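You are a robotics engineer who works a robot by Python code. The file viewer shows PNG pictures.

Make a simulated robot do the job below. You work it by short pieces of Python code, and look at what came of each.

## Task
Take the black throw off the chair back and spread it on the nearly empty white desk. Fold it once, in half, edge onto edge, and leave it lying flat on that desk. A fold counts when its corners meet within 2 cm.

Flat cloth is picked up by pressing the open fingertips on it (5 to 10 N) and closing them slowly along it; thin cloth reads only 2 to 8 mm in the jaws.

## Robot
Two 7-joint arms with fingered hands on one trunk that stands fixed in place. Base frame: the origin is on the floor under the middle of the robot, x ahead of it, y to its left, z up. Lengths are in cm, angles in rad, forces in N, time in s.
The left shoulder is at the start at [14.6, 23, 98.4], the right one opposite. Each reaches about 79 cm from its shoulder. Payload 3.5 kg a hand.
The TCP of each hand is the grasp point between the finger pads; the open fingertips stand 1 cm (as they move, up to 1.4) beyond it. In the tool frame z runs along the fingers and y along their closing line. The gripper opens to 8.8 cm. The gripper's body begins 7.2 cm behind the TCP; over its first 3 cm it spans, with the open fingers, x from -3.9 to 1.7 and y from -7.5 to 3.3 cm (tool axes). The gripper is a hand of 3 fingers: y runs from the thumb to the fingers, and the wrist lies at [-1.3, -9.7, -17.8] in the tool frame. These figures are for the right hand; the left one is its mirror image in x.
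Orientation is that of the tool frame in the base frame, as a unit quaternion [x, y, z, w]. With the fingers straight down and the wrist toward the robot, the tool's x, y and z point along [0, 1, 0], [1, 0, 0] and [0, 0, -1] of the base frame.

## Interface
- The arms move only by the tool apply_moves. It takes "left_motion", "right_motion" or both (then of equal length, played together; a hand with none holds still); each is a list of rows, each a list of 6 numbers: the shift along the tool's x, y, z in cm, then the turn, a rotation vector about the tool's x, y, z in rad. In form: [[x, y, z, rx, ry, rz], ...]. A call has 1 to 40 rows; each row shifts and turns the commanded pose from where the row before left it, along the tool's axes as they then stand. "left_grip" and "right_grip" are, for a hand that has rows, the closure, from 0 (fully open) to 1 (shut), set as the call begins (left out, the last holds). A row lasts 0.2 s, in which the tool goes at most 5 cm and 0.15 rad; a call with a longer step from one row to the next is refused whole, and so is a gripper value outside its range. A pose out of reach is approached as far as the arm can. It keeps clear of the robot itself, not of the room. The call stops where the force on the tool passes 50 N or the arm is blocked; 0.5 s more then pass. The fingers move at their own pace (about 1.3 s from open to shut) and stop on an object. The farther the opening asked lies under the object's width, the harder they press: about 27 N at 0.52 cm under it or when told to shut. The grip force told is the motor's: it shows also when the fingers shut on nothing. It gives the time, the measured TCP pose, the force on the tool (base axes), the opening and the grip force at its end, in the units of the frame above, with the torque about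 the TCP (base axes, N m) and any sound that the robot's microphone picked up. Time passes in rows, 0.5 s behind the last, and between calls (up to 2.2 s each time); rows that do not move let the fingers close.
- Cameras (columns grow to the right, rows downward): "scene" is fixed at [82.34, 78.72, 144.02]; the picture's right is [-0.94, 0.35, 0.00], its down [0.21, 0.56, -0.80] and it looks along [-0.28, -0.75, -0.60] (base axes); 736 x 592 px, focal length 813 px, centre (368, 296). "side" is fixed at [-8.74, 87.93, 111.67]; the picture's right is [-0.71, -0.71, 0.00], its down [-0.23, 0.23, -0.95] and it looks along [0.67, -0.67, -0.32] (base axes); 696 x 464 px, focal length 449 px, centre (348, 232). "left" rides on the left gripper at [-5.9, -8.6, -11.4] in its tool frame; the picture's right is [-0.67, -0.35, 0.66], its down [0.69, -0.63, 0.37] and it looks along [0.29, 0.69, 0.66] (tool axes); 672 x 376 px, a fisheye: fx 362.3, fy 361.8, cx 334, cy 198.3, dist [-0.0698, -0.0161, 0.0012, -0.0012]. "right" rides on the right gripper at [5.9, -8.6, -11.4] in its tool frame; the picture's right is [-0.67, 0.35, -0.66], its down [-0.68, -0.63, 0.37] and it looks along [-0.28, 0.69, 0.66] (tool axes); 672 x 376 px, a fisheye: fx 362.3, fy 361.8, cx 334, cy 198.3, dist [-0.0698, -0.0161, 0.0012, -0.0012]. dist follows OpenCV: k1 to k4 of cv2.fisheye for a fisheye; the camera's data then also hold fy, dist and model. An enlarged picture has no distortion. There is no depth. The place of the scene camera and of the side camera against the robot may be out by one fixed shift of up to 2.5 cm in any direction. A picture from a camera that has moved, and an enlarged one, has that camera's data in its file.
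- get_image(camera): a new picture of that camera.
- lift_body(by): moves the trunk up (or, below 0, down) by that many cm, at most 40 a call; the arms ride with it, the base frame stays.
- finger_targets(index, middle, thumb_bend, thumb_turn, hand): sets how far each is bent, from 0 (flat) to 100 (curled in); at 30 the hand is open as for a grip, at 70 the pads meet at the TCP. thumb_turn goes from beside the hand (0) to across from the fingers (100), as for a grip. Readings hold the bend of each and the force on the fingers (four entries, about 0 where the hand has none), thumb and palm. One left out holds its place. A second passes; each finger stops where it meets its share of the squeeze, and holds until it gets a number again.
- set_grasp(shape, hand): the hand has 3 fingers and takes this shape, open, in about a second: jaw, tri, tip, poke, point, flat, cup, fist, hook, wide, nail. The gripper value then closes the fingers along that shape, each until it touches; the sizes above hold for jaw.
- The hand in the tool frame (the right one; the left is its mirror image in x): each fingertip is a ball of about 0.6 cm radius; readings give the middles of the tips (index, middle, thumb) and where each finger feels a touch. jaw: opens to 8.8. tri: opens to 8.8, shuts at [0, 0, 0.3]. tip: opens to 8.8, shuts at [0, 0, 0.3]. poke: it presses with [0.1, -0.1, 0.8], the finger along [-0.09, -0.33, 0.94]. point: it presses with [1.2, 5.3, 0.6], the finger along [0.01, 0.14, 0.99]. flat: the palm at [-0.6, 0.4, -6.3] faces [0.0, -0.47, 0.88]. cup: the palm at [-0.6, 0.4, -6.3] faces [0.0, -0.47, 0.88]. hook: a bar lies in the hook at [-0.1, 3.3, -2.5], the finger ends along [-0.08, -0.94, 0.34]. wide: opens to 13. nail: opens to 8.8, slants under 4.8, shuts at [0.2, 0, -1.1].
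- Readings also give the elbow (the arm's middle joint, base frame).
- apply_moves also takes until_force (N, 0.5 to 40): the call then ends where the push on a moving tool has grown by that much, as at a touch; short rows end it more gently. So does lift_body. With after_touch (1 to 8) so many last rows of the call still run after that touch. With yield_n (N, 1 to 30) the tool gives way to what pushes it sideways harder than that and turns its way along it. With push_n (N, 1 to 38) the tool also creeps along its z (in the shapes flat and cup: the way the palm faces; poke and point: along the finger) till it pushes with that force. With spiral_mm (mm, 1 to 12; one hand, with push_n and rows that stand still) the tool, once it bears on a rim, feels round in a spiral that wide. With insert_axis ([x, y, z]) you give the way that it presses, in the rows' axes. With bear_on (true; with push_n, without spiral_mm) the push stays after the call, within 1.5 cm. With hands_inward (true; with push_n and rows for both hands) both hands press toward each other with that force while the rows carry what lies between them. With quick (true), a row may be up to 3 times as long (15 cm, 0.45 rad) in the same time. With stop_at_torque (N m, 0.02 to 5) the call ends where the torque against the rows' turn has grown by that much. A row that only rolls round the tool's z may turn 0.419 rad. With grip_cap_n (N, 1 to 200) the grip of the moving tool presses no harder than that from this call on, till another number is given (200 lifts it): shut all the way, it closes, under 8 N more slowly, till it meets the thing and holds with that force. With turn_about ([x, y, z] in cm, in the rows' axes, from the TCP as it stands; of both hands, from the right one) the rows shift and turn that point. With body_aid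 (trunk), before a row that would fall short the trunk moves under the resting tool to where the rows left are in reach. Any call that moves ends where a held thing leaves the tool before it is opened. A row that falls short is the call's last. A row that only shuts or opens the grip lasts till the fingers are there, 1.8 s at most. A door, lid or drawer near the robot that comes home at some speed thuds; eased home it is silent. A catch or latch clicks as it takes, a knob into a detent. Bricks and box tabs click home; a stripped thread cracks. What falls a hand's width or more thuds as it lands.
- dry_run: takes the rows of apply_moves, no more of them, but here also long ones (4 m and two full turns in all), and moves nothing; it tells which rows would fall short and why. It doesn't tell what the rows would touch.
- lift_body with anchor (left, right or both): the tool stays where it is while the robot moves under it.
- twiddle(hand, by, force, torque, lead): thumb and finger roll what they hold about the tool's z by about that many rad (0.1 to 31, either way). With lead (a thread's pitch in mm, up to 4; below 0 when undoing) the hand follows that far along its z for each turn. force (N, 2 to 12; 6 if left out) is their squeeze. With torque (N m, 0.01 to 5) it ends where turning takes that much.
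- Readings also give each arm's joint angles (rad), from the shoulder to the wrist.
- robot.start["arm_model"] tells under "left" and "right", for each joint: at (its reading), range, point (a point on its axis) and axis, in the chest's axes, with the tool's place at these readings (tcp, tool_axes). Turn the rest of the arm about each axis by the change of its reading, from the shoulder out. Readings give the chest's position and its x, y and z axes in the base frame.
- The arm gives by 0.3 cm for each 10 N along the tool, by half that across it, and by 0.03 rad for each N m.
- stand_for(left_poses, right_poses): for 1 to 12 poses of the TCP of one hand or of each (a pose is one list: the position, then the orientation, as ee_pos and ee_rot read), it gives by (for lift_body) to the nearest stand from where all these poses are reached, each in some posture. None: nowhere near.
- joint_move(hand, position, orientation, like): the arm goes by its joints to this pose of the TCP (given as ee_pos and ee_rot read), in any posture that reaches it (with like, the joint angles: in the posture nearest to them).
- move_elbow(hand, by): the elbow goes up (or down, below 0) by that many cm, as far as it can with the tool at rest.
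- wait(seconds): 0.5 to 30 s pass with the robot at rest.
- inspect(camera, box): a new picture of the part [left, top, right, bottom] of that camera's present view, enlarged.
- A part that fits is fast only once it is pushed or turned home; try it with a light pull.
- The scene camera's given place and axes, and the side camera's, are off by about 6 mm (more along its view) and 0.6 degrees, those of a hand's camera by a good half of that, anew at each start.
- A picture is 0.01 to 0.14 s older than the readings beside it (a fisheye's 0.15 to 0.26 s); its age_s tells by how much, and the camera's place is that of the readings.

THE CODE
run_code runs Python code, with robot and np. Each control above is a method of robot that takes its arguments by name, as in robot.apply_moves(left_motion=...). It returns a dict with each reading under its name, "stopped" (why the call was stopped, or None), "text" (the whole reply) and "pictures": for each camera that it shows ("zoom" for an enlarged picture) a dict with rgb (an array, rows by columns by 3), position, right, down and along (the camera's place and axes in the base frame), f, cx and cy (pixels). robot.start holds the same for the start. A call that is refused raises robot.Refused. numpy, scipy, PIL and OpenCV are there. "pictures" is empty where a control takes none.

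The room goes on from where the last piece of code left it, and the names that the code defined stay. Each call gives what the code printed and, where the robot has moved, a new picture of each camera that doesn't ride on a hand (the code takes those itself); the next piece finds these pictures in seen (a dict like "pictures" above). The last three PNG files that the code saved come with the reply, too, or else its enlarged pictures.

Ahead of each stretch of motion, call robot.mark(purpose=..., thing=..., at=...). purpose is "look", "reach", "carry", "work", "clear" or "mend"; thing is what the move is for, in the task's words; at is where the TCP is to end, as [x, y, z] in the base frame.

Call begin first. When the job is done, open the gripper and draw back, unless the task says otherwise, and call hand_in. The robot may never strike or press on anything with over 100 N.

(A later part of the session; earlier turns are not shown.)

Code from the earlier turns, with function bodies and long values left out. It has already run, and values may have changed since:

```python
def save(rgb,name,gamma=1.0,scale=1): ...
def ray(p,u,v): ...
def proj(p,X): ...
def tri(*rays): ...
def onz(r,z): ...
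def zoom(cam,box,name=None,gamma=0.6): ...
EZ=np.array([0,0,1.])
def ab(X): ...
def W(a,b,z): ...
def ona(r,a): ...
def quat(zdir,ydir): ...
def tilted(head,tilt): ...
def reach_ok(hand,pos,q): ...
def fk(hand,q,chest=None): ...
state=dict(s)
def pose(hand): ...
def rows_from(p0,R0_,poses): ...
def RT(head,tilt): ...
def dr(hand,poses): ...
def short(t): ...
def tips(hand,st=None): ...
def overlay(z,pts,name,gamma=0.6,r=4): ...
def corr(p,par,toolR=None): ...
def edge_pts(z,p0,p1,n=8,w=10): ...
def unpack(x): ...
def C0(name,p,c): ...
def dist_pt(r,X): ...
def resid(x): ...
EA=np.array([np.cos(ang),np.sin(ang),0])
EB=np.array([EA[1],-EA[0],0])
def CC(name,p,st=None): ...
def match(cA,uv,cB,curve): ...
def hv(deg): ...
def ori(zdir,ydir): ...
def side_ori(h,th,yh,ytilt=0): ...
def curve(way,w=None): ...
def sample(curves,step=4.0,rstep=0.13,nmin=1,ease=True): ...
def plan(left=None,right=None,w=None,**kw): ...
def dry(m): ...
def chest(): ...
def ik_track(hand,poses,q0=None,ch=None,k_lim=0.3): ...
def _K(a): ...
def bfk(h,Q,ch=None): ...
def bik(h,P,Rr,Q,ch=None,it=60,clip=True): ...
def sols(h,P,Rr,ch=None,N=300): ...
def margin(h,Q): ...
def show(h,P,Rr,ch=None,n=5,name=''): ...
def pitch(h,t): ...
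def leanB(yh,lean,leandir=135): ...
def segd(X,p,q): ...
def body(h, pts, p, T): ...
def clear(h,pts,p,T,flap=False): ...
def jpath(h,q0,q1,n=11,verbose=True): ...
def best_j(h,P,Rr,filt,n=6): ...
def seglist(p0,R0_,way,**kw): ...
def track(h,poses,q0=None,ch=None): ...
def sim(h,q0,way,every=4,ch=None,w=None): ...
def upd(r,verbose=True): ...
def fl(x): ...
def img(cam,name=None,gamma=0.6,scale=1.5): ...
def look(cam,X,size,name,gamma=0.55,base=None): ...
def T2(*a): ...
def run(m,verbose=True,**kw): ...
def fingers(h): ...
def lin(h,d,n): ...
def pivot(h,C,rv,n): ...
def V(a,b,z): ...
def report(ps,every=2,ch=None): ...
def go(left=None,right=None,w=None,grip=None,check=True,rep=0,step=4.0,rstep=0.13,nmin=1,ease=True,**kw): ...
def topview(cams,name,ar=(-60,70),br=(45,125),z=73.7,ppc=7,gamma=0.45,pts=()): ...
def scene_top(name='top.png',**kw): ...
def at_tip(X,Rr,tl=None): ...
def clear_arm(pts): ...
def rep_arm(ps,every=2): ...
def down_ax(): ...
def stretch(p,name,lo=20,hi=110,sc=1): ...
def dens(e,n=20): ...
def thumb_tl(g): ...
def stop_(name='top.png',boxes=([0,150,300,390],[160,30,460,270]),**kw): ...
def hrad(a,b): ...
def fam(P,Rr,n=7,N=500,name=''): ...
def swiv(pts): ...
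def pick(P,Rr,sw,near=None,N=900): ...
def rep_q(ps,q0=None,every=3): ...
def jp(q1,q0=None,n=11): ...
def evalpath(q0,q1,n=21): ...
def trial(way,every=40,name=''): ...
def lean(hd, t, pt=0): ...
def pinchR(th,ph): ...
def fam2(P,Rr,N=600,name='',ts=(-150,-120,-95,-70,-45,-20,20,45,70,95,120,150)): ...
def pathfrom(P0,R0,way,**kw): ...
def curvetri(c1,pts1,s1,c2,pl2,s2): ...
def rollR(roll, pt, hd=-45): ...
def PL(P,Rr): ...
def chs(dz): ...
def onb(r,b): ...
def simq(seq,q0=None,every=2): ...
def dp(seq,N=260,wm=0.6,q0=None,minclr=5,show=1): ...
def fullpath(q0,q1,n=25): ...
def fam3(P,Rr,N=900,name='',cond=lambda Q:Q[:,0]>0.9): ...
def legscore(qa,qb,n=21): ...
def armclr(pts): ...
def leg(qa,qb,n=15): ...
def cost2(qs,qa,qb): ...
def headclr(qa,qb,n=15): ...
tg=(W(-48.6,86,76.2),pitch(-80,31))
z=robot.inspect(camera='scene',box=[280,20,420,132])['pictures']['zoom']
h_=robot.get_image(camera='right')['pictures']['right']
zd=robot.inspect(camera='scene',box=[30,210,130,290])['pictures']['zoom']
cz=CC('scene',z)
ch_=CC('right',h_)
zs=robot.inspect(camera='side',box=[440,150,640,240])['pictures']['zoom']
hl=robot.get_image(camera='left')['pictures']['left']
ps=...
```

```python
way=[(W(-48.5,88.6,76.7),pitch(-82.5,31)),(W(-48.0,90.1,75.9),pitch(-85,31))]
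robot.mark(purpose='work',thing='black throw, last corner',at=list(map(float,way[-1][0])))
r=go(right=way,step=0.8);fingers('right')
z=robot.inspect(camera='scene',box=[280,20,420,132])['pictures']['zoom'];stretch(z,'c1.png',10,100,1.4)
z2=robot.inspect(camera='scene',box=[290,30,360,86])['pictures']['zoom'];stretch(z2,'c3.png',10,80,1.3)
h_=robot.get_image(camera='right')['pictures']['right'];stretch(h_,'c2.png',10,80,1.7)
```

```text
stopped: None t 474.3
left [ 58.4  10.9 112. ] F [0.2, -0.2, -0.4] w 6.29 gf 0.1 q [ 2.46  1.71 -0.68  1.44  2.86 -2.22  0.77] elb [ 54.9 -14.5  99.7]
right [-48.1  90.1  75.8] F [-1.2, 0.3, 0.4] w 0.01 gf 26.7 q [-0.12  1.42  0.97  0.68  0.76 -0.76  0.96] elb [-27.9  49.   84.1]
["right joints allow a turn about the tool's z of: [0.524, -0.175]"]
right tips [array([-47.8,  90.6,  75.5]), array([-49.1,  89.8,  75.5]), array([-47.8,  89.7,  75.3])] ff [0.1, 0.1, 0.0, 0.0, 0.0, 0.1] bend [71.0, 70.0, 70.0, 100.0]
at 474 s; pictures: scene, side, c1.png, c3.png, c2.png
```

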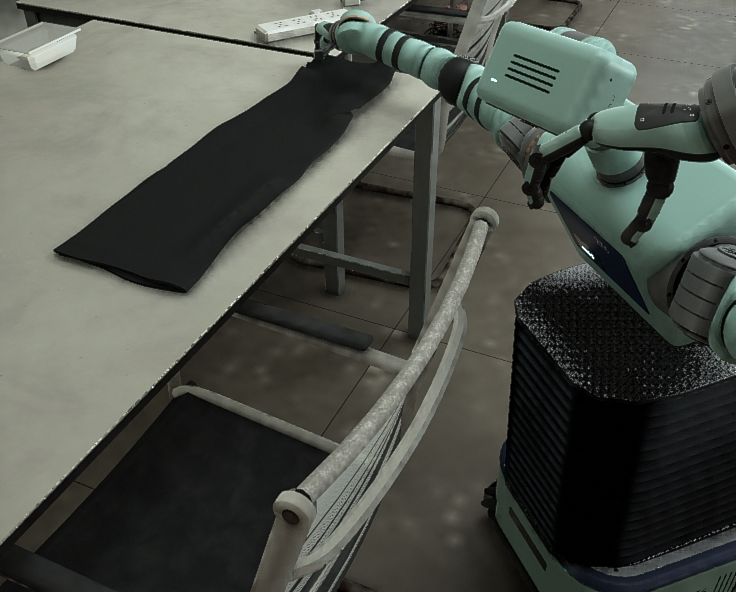

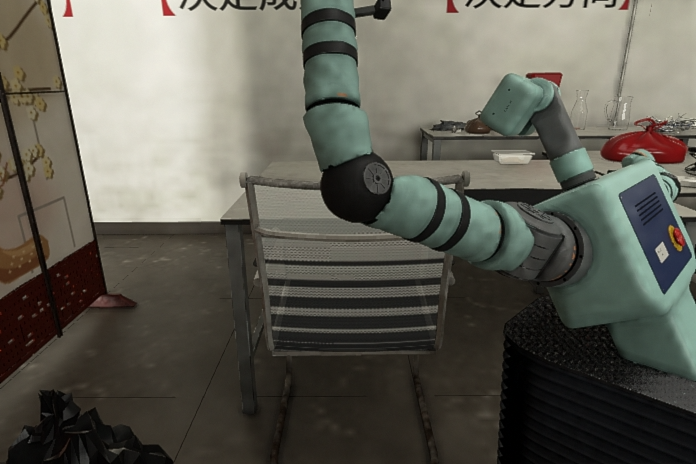

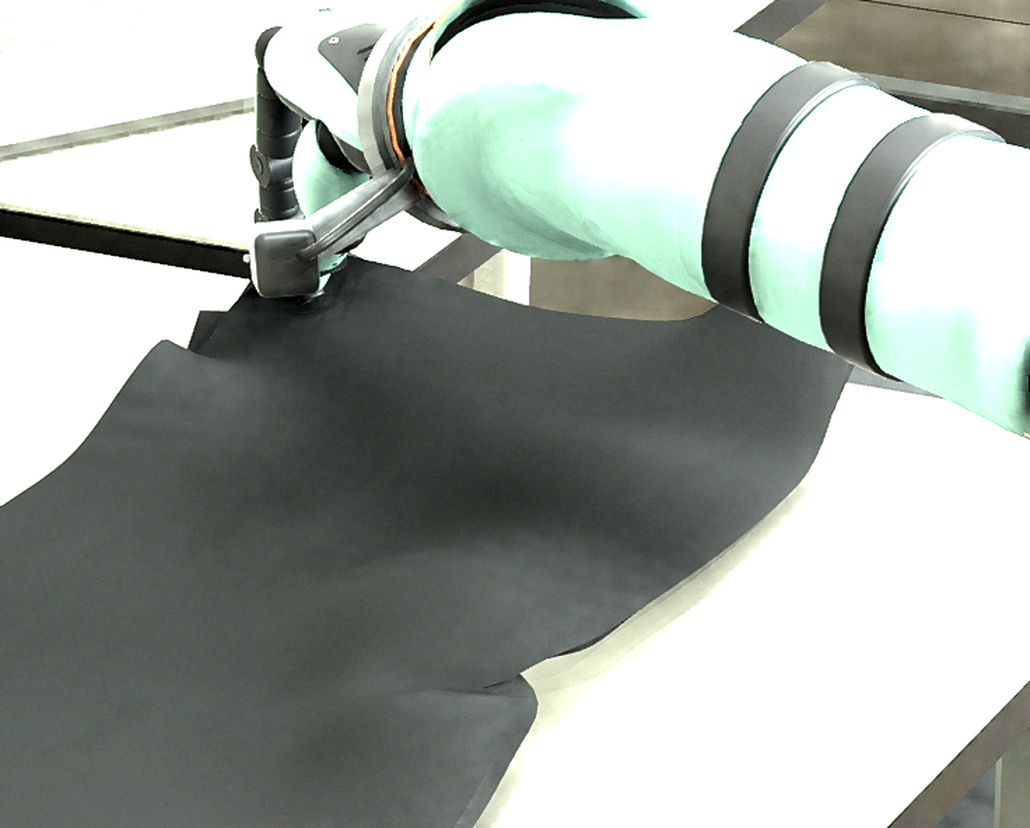

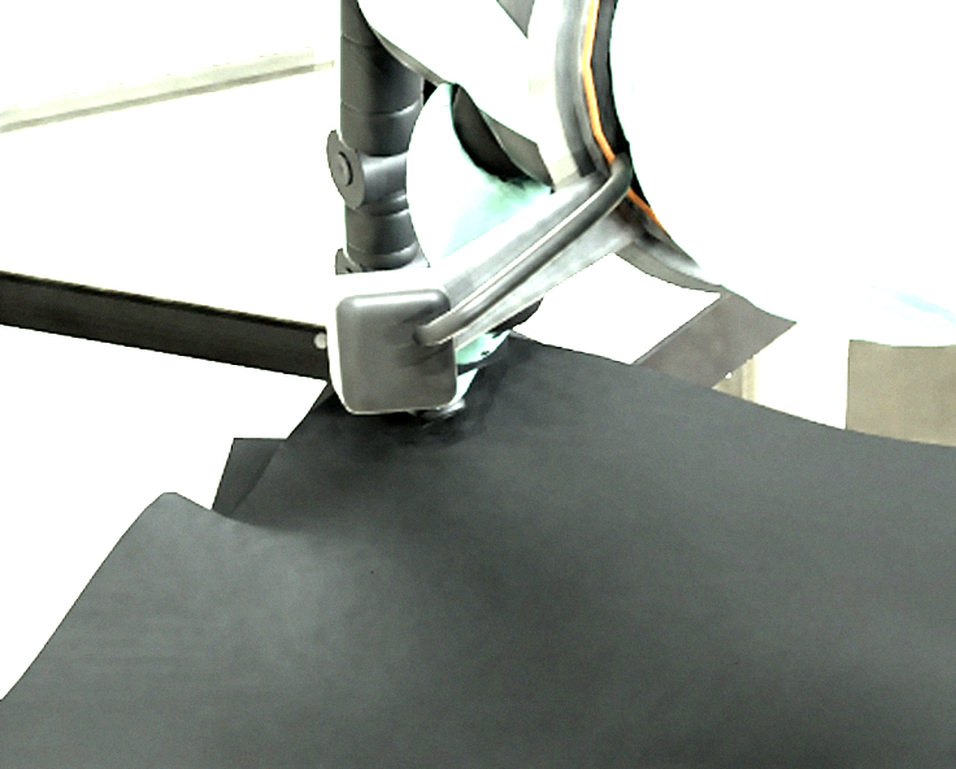

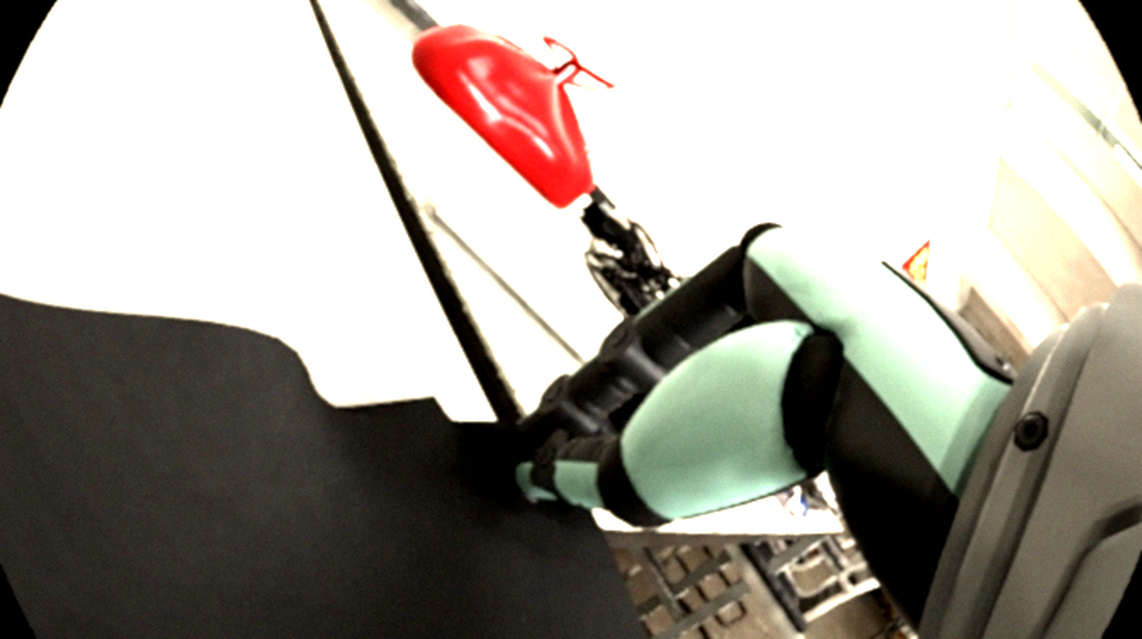

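```python
cz=CC('scene',z2);ch_=CC('right',h_)
print('B',T2(ray(cz,234/1.3,438/1.3),ray(ch_,434/1.7,397/1.7)), ab(onz(ray(cz,234/1.3,438/1.3),73.8)), ab(onz(ray(ch_,434/1.7,397/1.7),73.8)))
print('ripple',T2(ray(cz,168/1.3,492/1.3),ray(ch_,285/1.7,343/1.7)))
print('valley',ab(onz(ray(ch_,335/1.7,405/1.7),73.9)))
print('thumb px',np.array(proj(cz,tips('right')[2]))*1.3)
cs=stop_()
hz=robot.inspect(camera='right',box=[130,150,350,370])['pictures']['zoom'];stretch(hz,'c2.png',0,60,1.5)
```

```text
B (array([-45.9,  92.2,  74.7]), [0.18, 0.18]) [-48.2  93.7  73.8] [-47.1  93.1  73.8]
ripple (array([-39.5,  90. ,  76.4]), [0.14, 0.14])
valley [-42.9  91.5  73.9]
thumb px [425.878 396.559]
at 474 s; pictures: top.png, c2.png
```

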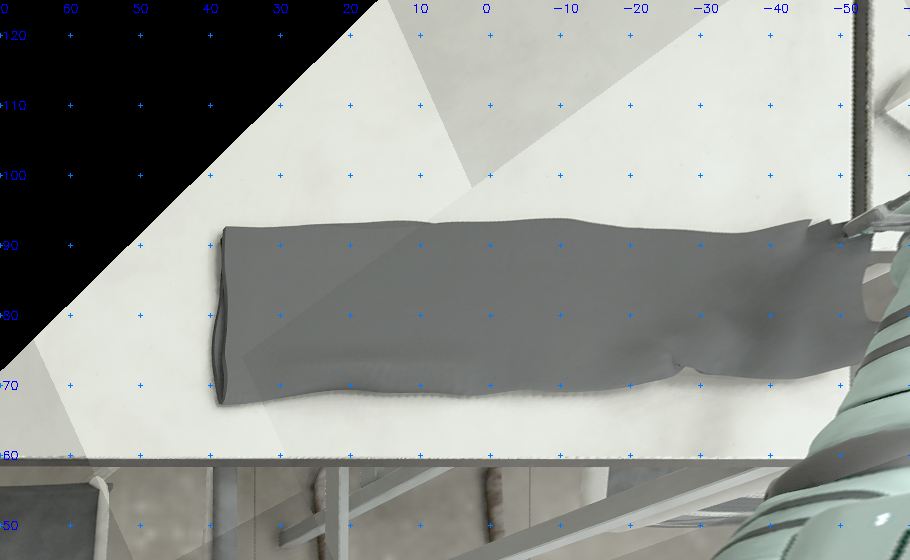

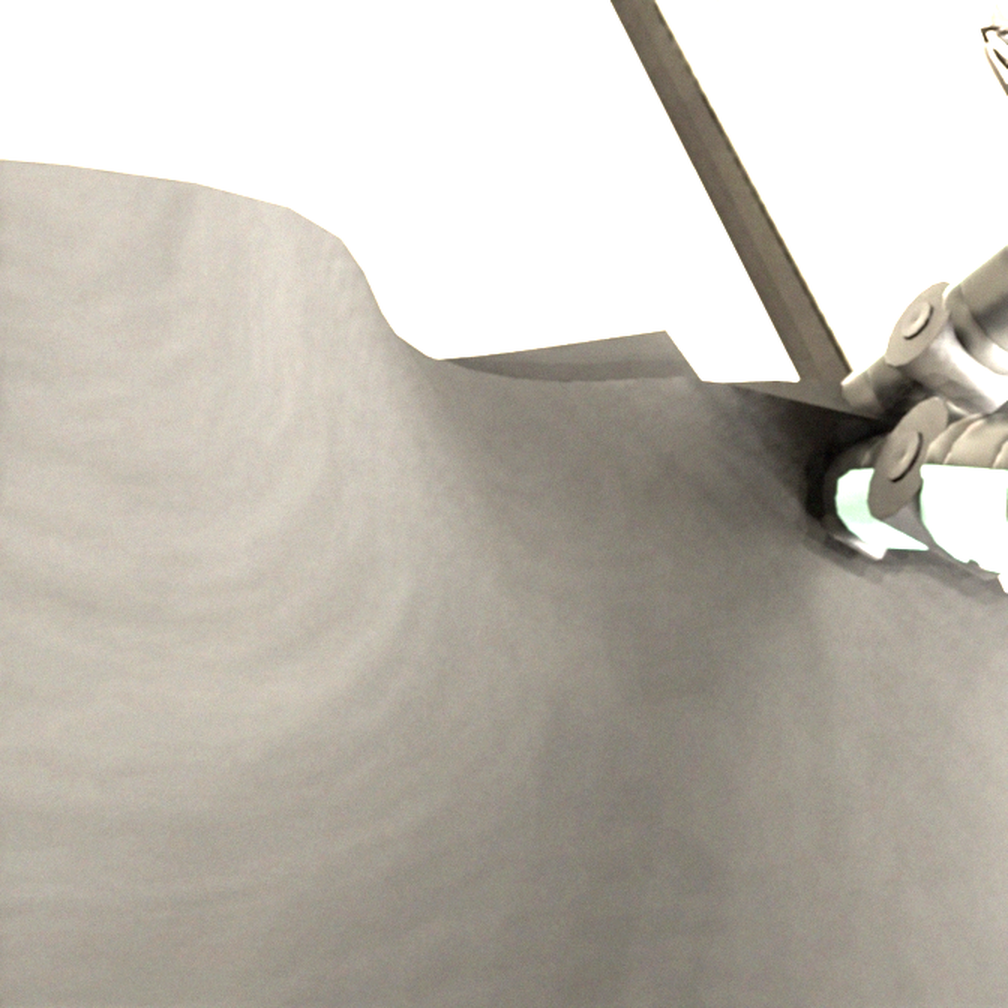

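```python
way=[(W(-47.4,90.0,78.2),pitch(-84,31)),(W(-45.9,91.3,78.0),pitch(-81,31)),(W(-45.7,91.7,76.1),pitch(-80,31))]
m,ps=plan(right=way,step=0.9);print(robot.dry_run(**m)['text'].split('\n')[0]);_=rep_q(ps,every=4)
robot.mark(purpose='work',thing='black throw, last corner',at=list(map(float,way[-1][0])))
r=go(right=way,step=0.9);fingers('right')
z=robot.inspect(camera='scene',box=[270,20,410,132])['pictures']['zoom'];stretch(z,'c1.png',10,100,1.4)
z2=robot.inspect(camera='scene',box=[280,35,350,91])['pictures']['zoom'];stretch(z2,'c3.png',10,80,1.3)
hz=robot.inspect(camera='right',box=[130,150,350,370])['pictures']['zoom'];stretch(hz,'c2.png',0,60,1.5)
```

```text
every row is in reach
3 [-47.5  90.   78.2] el [-28.  49.  85.] sw110 [-0.17  1.43  1.04  0.73  0.79 -0.82  0.95] e0.0 desk 7.2 chair 38.6
7 [-45.8  91.4  77.8] el [-28.  49.  85.] sw109 [-0.11  1.45  0.98  0.7   0.83 -0.77  0.88] e0.0 desk 7.0 chair 38.3
10 [-45.7  91.7  76.1] el [-27.  50.  84.] sw108 [-0.07  1.44  0.92  0.68  0.82 -0.72  0.87] e0.0 desk 6.0 chair 38.3
stopped: None t 477.1
left [ 58.4  10.9 112. ] F [-0.4, -0.4, -0.4] w 6.29 gf 0.0 q [ 2.46  1.71 -0.68  1.44  2.86 -2.22  0.77] elb [ 54.9 -14.5  99.7]
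right [-45.7  91.6  76.2] F [0.0, -0.6, -1.1] w 0.01 gf 27.2 q [-0.09  1.43  0.96  0.69  0.83 -0.73  0.86] elb [-27.6  49.2  84.2]
["right joints allow a turn about the tool's z of: [0.698, -0.175]"]
right tips [array([-45.3,  92. ,  75.9]), array([-46.7,  91.4,  75.9]), array([-45.5,  91.2,  75.6])] ff [0.0, 0.0, 0.1, 0.1, 0.1, 0.1] bend [71.0, 70.0, 70.0, 100.0]
at 477 s; pictures: scene, side, c1.png, c3.png, c2.png
```

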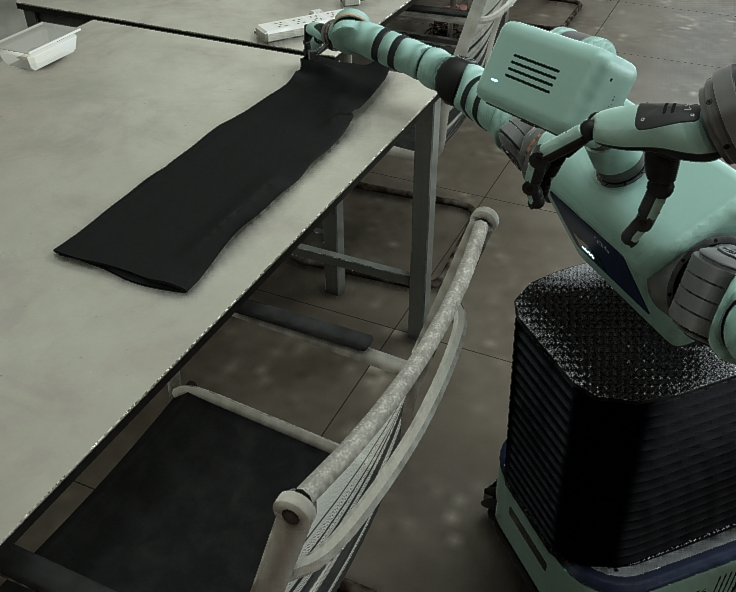

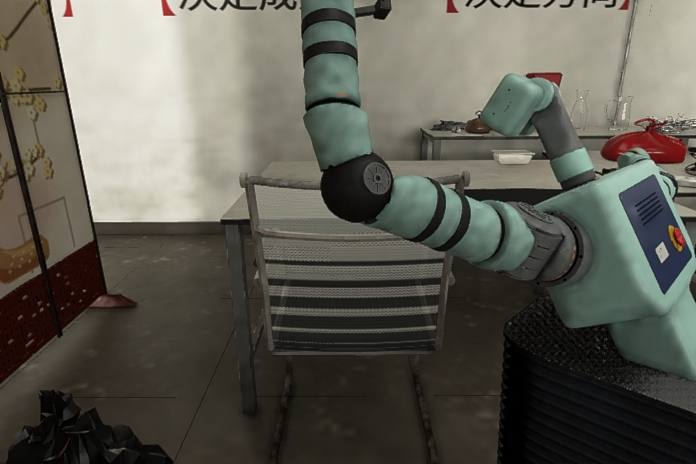

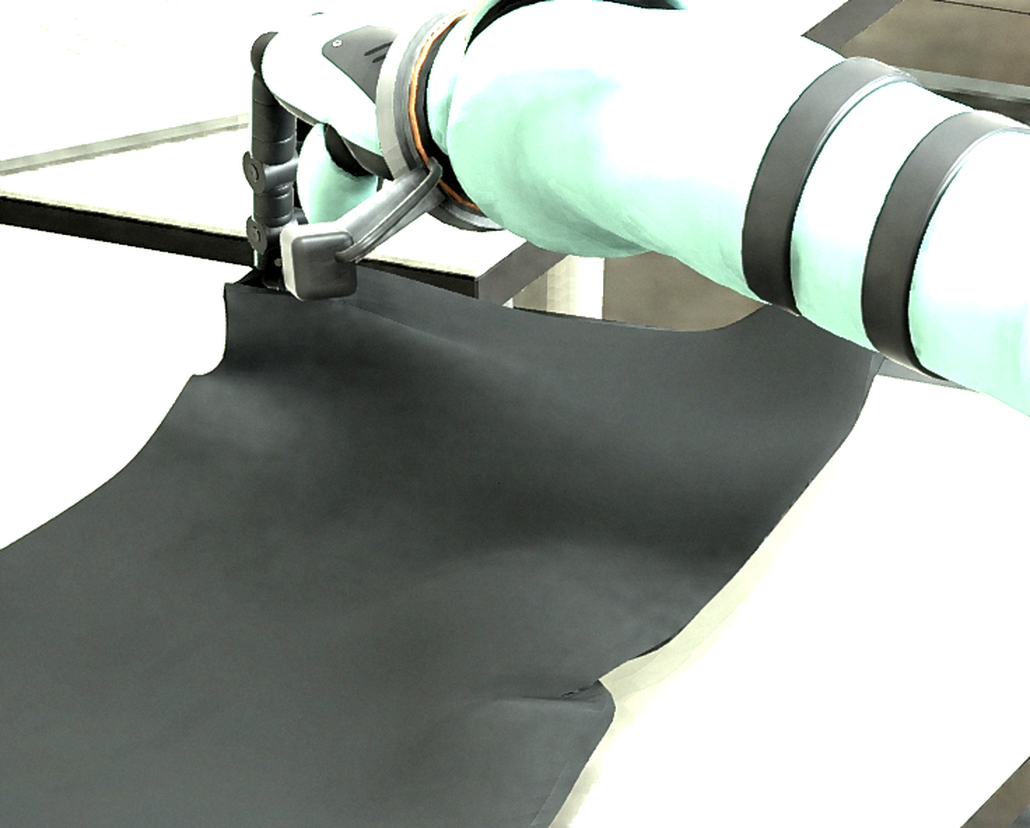

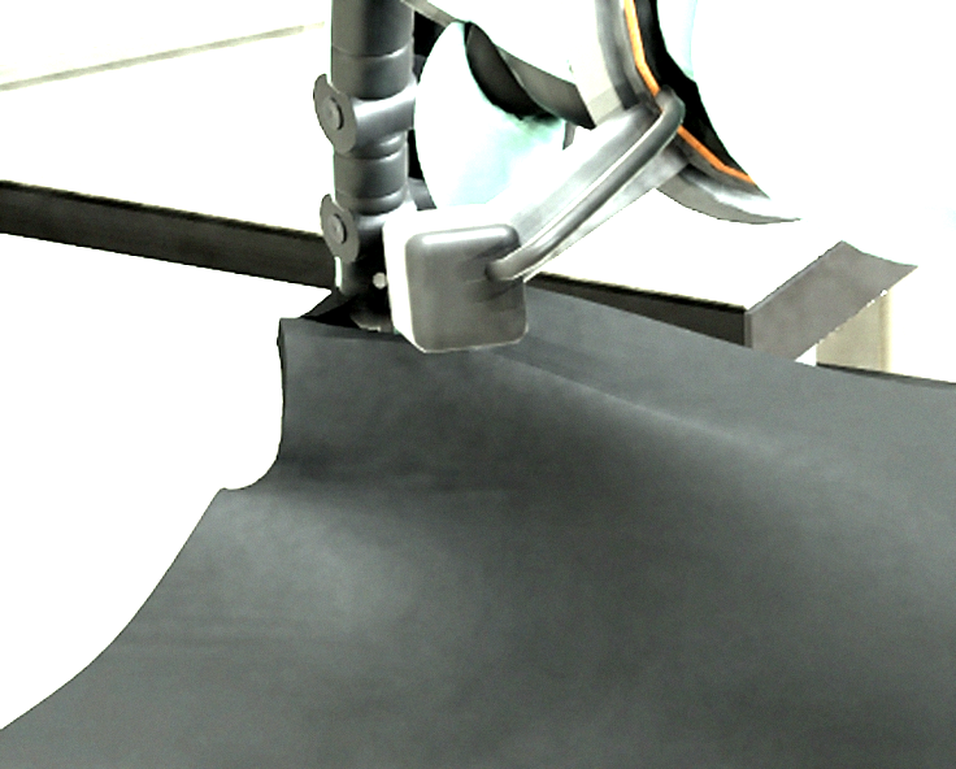

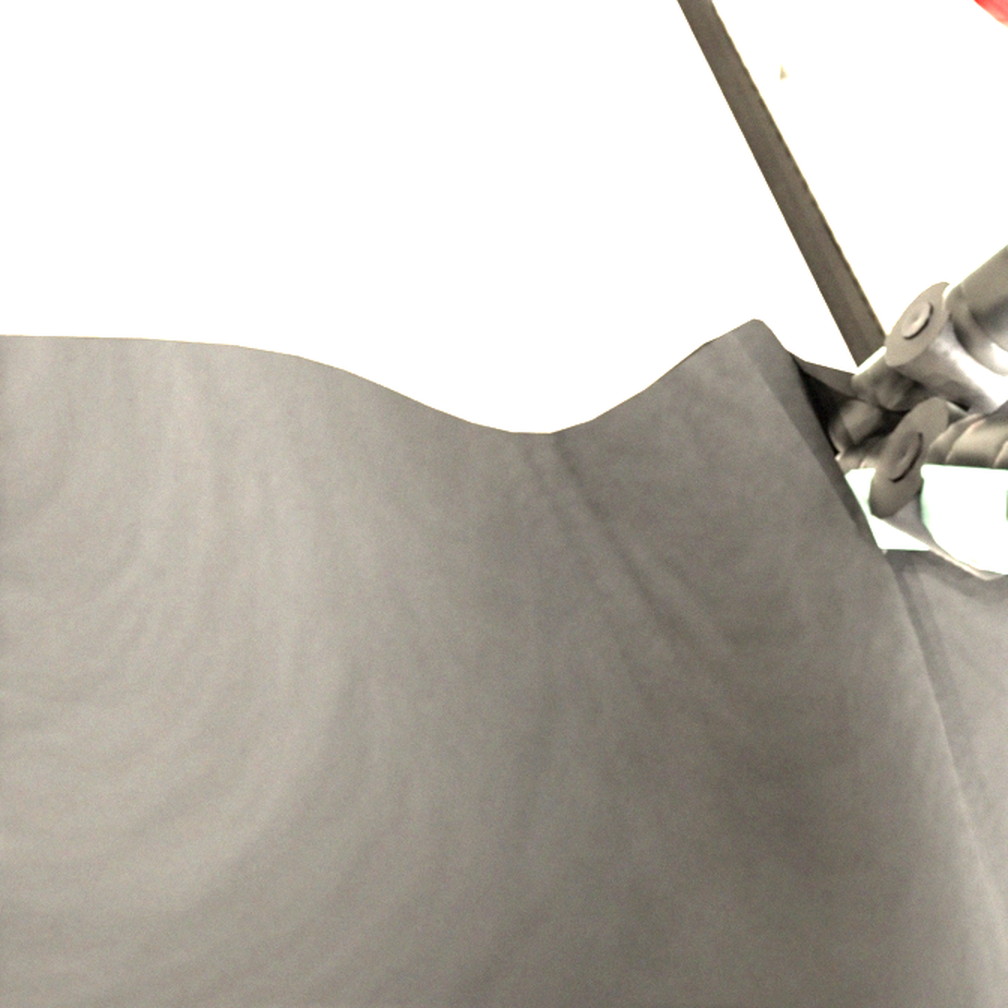

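```python
cz=CC('scene',z2);chz=CC('right',hz)
for X in [(-47.3,93.2),(-49.3,91.9),(-46.5,94),(-45.5,94.5),(-48,94),(-47,95),(-44,94.5)]:
    print(X,(np.array(proj(cz,W(*X,73.9)))*1.3).round(),(np.array(proj(chz,W(*X,73.9)))*1.5).round())
print('ridge',T2(ray(cz,283/1.3,320/1.3),ray(chz,755/1.5,320/1.5)))
print('valley',T2(ray(cz,265/1.3,478/1.3),ray(chz,540/1.5,433/1.5)),'old ripple',T2(ray(cz,222/1.3,490/1.3),ray(chz,300/1.5,357/1.5)))
cs=stop_()
```

```text
(-47.3, 93.2) [370. 386.] [815. 481.]
(-49.3, 91.9) [492. 358.] [928. 578.]
(-46.5, 94) [306. 395.] [760. 424.]
(-45.5, 94.5) [252. 410.] [702. 379.]
(-48, 94) [348. 365.] [824. 446.]
(-47, 95) [268. 376.] [760. 378.]
(-44, 94.5) [209. 441.] [622. 350.]
ridge (array([-41.9,  91.8,  77. ]), [0.11, 0.11])
valley (array([-41.3,  91.9,  74.6]), [0.02, 0.02]) old ripple (array([-37.7,  90.7,  75.9]), [0.04, 0.04])
at 477 s; pictures: top.png
```

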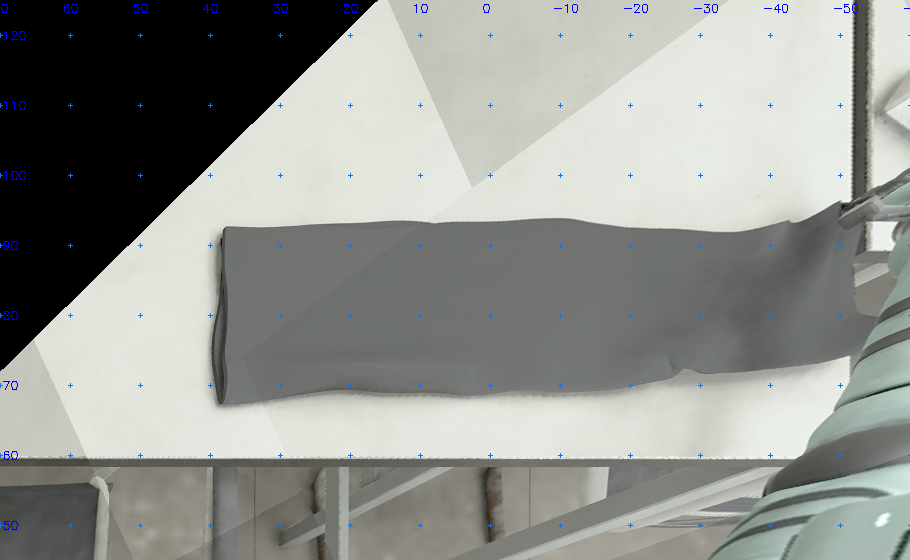

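```python
robot.mark(purpose='work',thing='black throw, right corners',at=list(map(float,W(-49.5,90.2,75.2))))
r=run({'right_motion':lin('right',[0,0,-1.6],8)},until_force=2.5);fingers('right');print(r['text'].split('\n')[0], state.get('right_touch'))
```

```text
stopped: stopped in row 6 (right hand): the force on the tool changed by as much as was asked; the commanded pose now lies on the row's line, as far along as the tool got t 478.8
left [ 58.6  10.9 111.9] F [0.5, -0.6, 0.1] w 6.29 gf 0.0 q [ 2.46  1.71 -0.68  1.44  2.86 -2.22  0.77] elb [ 54.9 -14.5  99.7]
right [-45.6  91.6  75.3] F [-1.4, 1.5, 3.2] w 0.01 gf 27.4 q [-0.06  1.42  0.92  0.68  0.82 -0.71  0.86] elb [-27.2  49.5  83.7]
["right joints allow a turn about the tool's z of: [0.698, -0.175]", "stopped in row 6 (right hand): the force on the tool changed by as much as was asked; the commanded pose now lies on the row's line, as far along as the tool got"]
right tips [array([-45.3,  92. ,  75. ]), array([-46.7,  91.4,  74.9]), array([-45.4,  91.2,  74.7])] ff [0.0, 0.0, 0.0, 0.0, 0.0, 0.0] bend [71.0, 70.0, 70.0, 100.0]
time_s: 478.8 [[0.7, 2.67, 1.17], None, None]
at 479 s; pictures: scene, side
```

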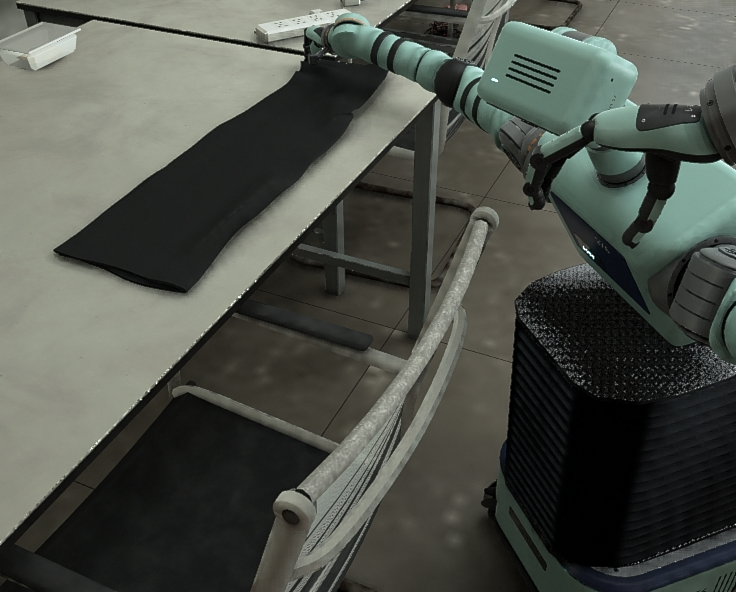

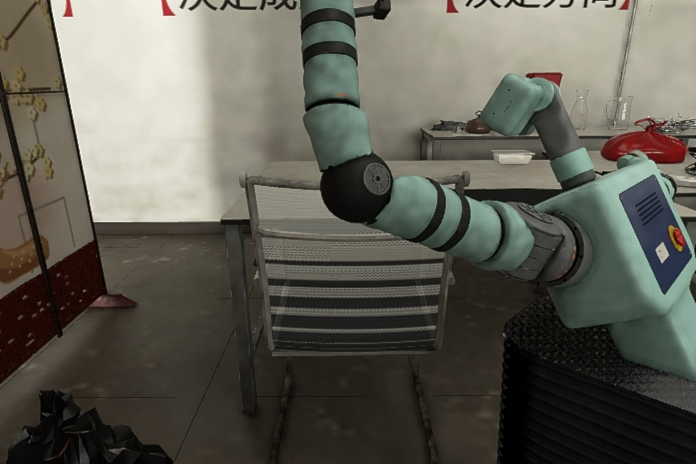

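```python
d=-2.5*EA-1.3*EB-0.04*EZ
r=run({'right_motion':lin('right',d,6)});fingers('right')
z=robot.inspect(camera='scene',box=[270,20,410,132])['pictures']['zoom'];stretch(z,'c1.png',10,100,1.4)
z2=robot.inspect(camera='scene',box=[280,35,350,91])['pictures']['zoom'];stretch(z2,'c3.png',10,80,1.3)
hz=robot.inspect(camera='right',box=[130,150,350,370])['pictures']['zoom'];stretch(hz,'c2.png',0,60,1.5)
```

```text
stopped: None t 480.6
left [ 58.6  10.9 111.9] F [0.3, 0.1, 0.2] w 6.29 gf 0.2 q [ 2.46  1.71 -0.68  1.44  2.86 -2.22  0.77] elb [ 54.9 -14.5  99.7]
right [-48.   90.4  75.2] F [1.2, 1.0, 4.4] w 0.01 gf 27.3 q [-0.1   1.42  0.96  0.61  0.9  -0.65  0.73] elb [-27.7  49.2  84.1]
["right joints allow a turn about the tool's z of: [0.524, 0.0]"]
right tips [array([-47.6,  90.8,  74.8]), array([-49. ,  90.2,  74.8]), array([-47.8,  90. ,  74.6])] ff [0.0, 0.0, 0.0, 0.0, 0.0, 0.0] bend [71.0, 70.0, 70.0, 100.0]
at 481 s; pictures: scene, side, c1.png, c3.png, c2.png
```

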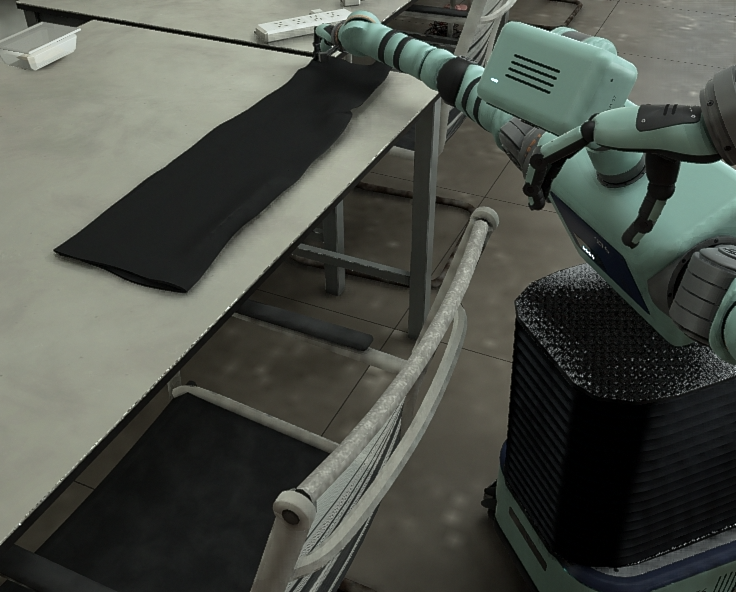

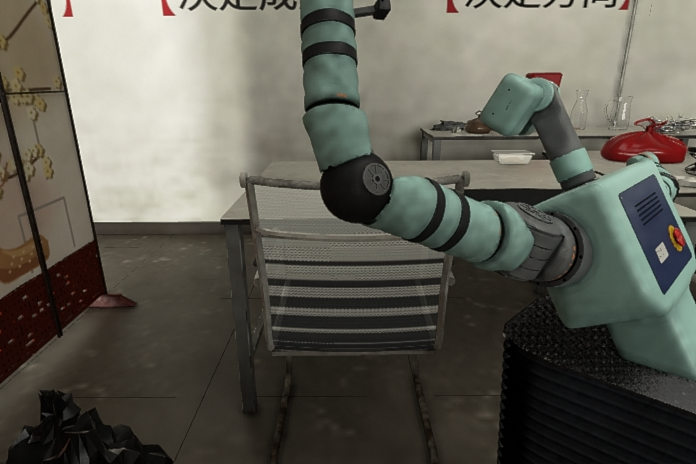

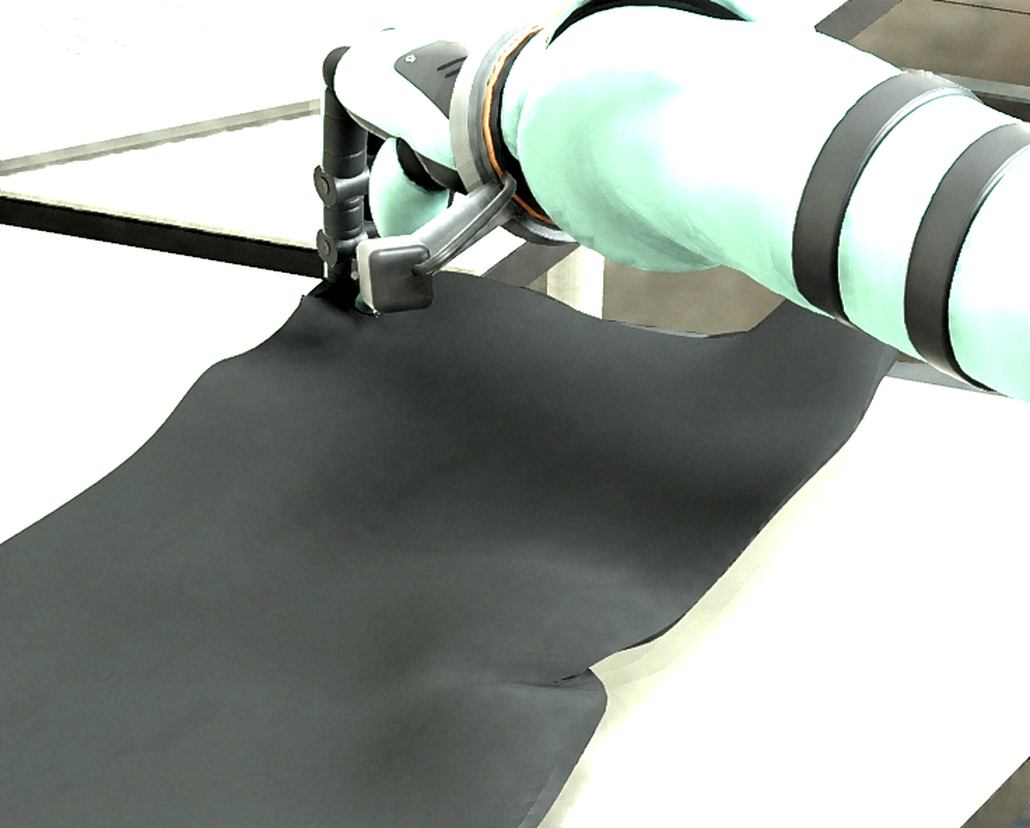

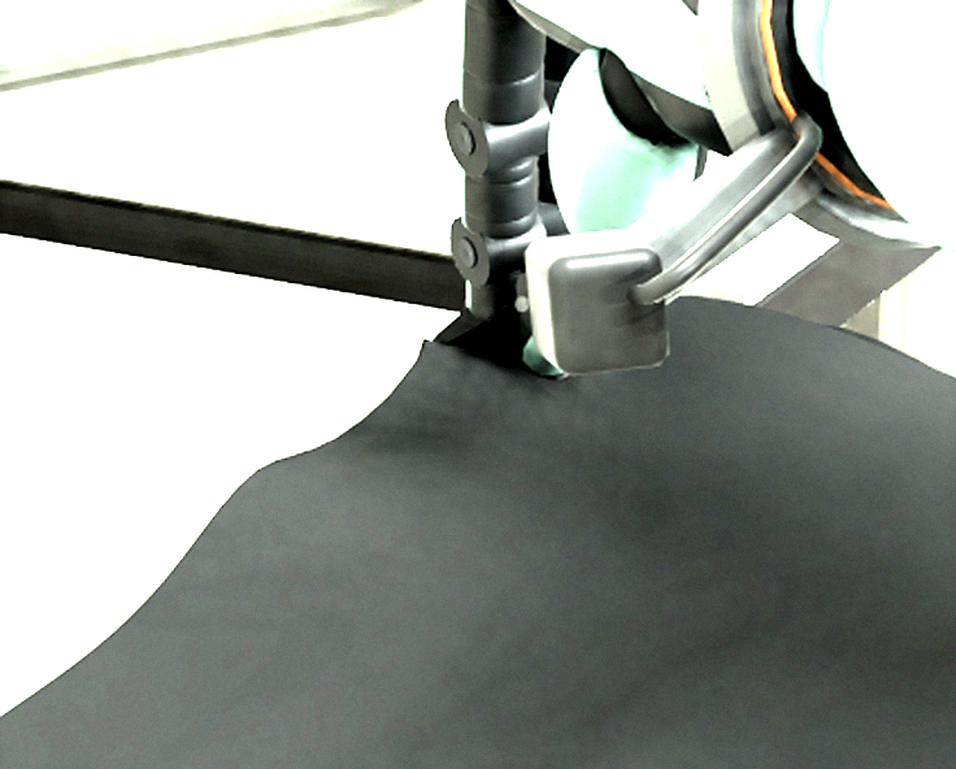

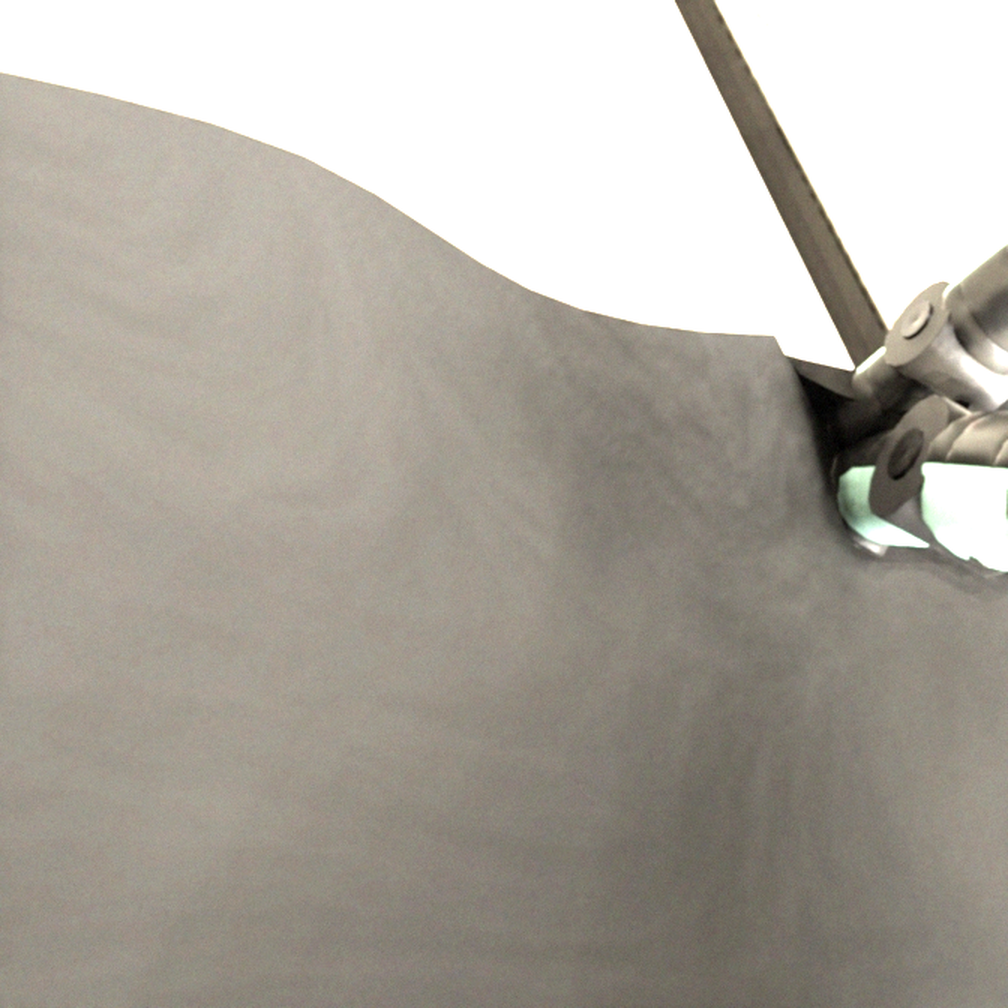

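```python
d=-1.2*EA-0.3*EB
m={'right_motion':lin('right',d,3)};print(robot.dry_run(**m)['text'].split('\n')[0])
r=run(m);fingers('right')
robot.mark(purpose='clear',thing='black throw, last corner',at=list(map(float,pose('right')[0])))
r=robot.finger_targets(index=38,middle=38,hand='right');upd(r);fingers('right')
z=robot.inspect(camera='scene',box=[270,20,410,132])['pictures']['zoom'];stretch(z,'c1.png',10,100,1.4)
z2=robot.inspect(camera='scene',box=[285,35,355,91])['pictures']['zoom'];stretch(z2,'c3.png',10,80,1.3)
hz=robot.inspect(camera='right',box=[160,150,380,370])['pictures']['zoom'];stretch(hz,'c2.png',0,60,1.5)
```

```text
every row is in reach
stopped: None t 481.7
left [ 58.6  10.9 111.9] F [-0.1, 0.4, 0.5] w 6.29 gf 0.1 q [ 2.46  1.71 -0.68  1.44  2.86 -2.22  0.77] elb [ 54.9 -14.5  99.7]
right [-49.1  90.1  75.2] F [0.9, 2.3, 4.3] w 0.01 gf 26.9 q [-0.08  1.44  0.96  0.53  0.95 -0.61  0.63] elb [-27.3  49.4  84.5]
["right joints allow a turn about the tool's z of: [0.524, 0.0]"]
right tips [array([-48.8,  90.5,  74.9]), array([-50.2,  89.9,  74.9]), array([-48.9,  89.7,  74.6])] ff [0.0, 0.0, 0.0, 0.0, 0.1, 0.0] bend [71.0, 70.0, 70.0, 100.0]
stopped: None t 483.7
left [ 58.5  10.9 111.9] F [0.6, -0.5, -0.5] w 6.29 gf 0.0 q [ 2.46  1.71 -0.68  1.44  2.86 -2.22  0.77] elb [ 54.9 -14.5  99.7]
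right [-49.4  90.   75.3] F [0.2, 0.0, -1.4] w 0.92 gf 0.0 q [-0.09  1.44  0.97  0.54  0.96 -0.62  0.63] elb [-27.2  49.3  84.2]
right tips [array([-51.1,  93.5,  77.2]), array([-52.3,  92.5,  77.2]), array([-49.7,  91.7,  77.9])] ff [0.1, 0.0, 0.0, 0.1, 0.0, 0.1] bend [37.0, 38.0, 92.0, 78.0]
at 484 s; pictures: scene, side, c1.png, c3.png, c2.png
```

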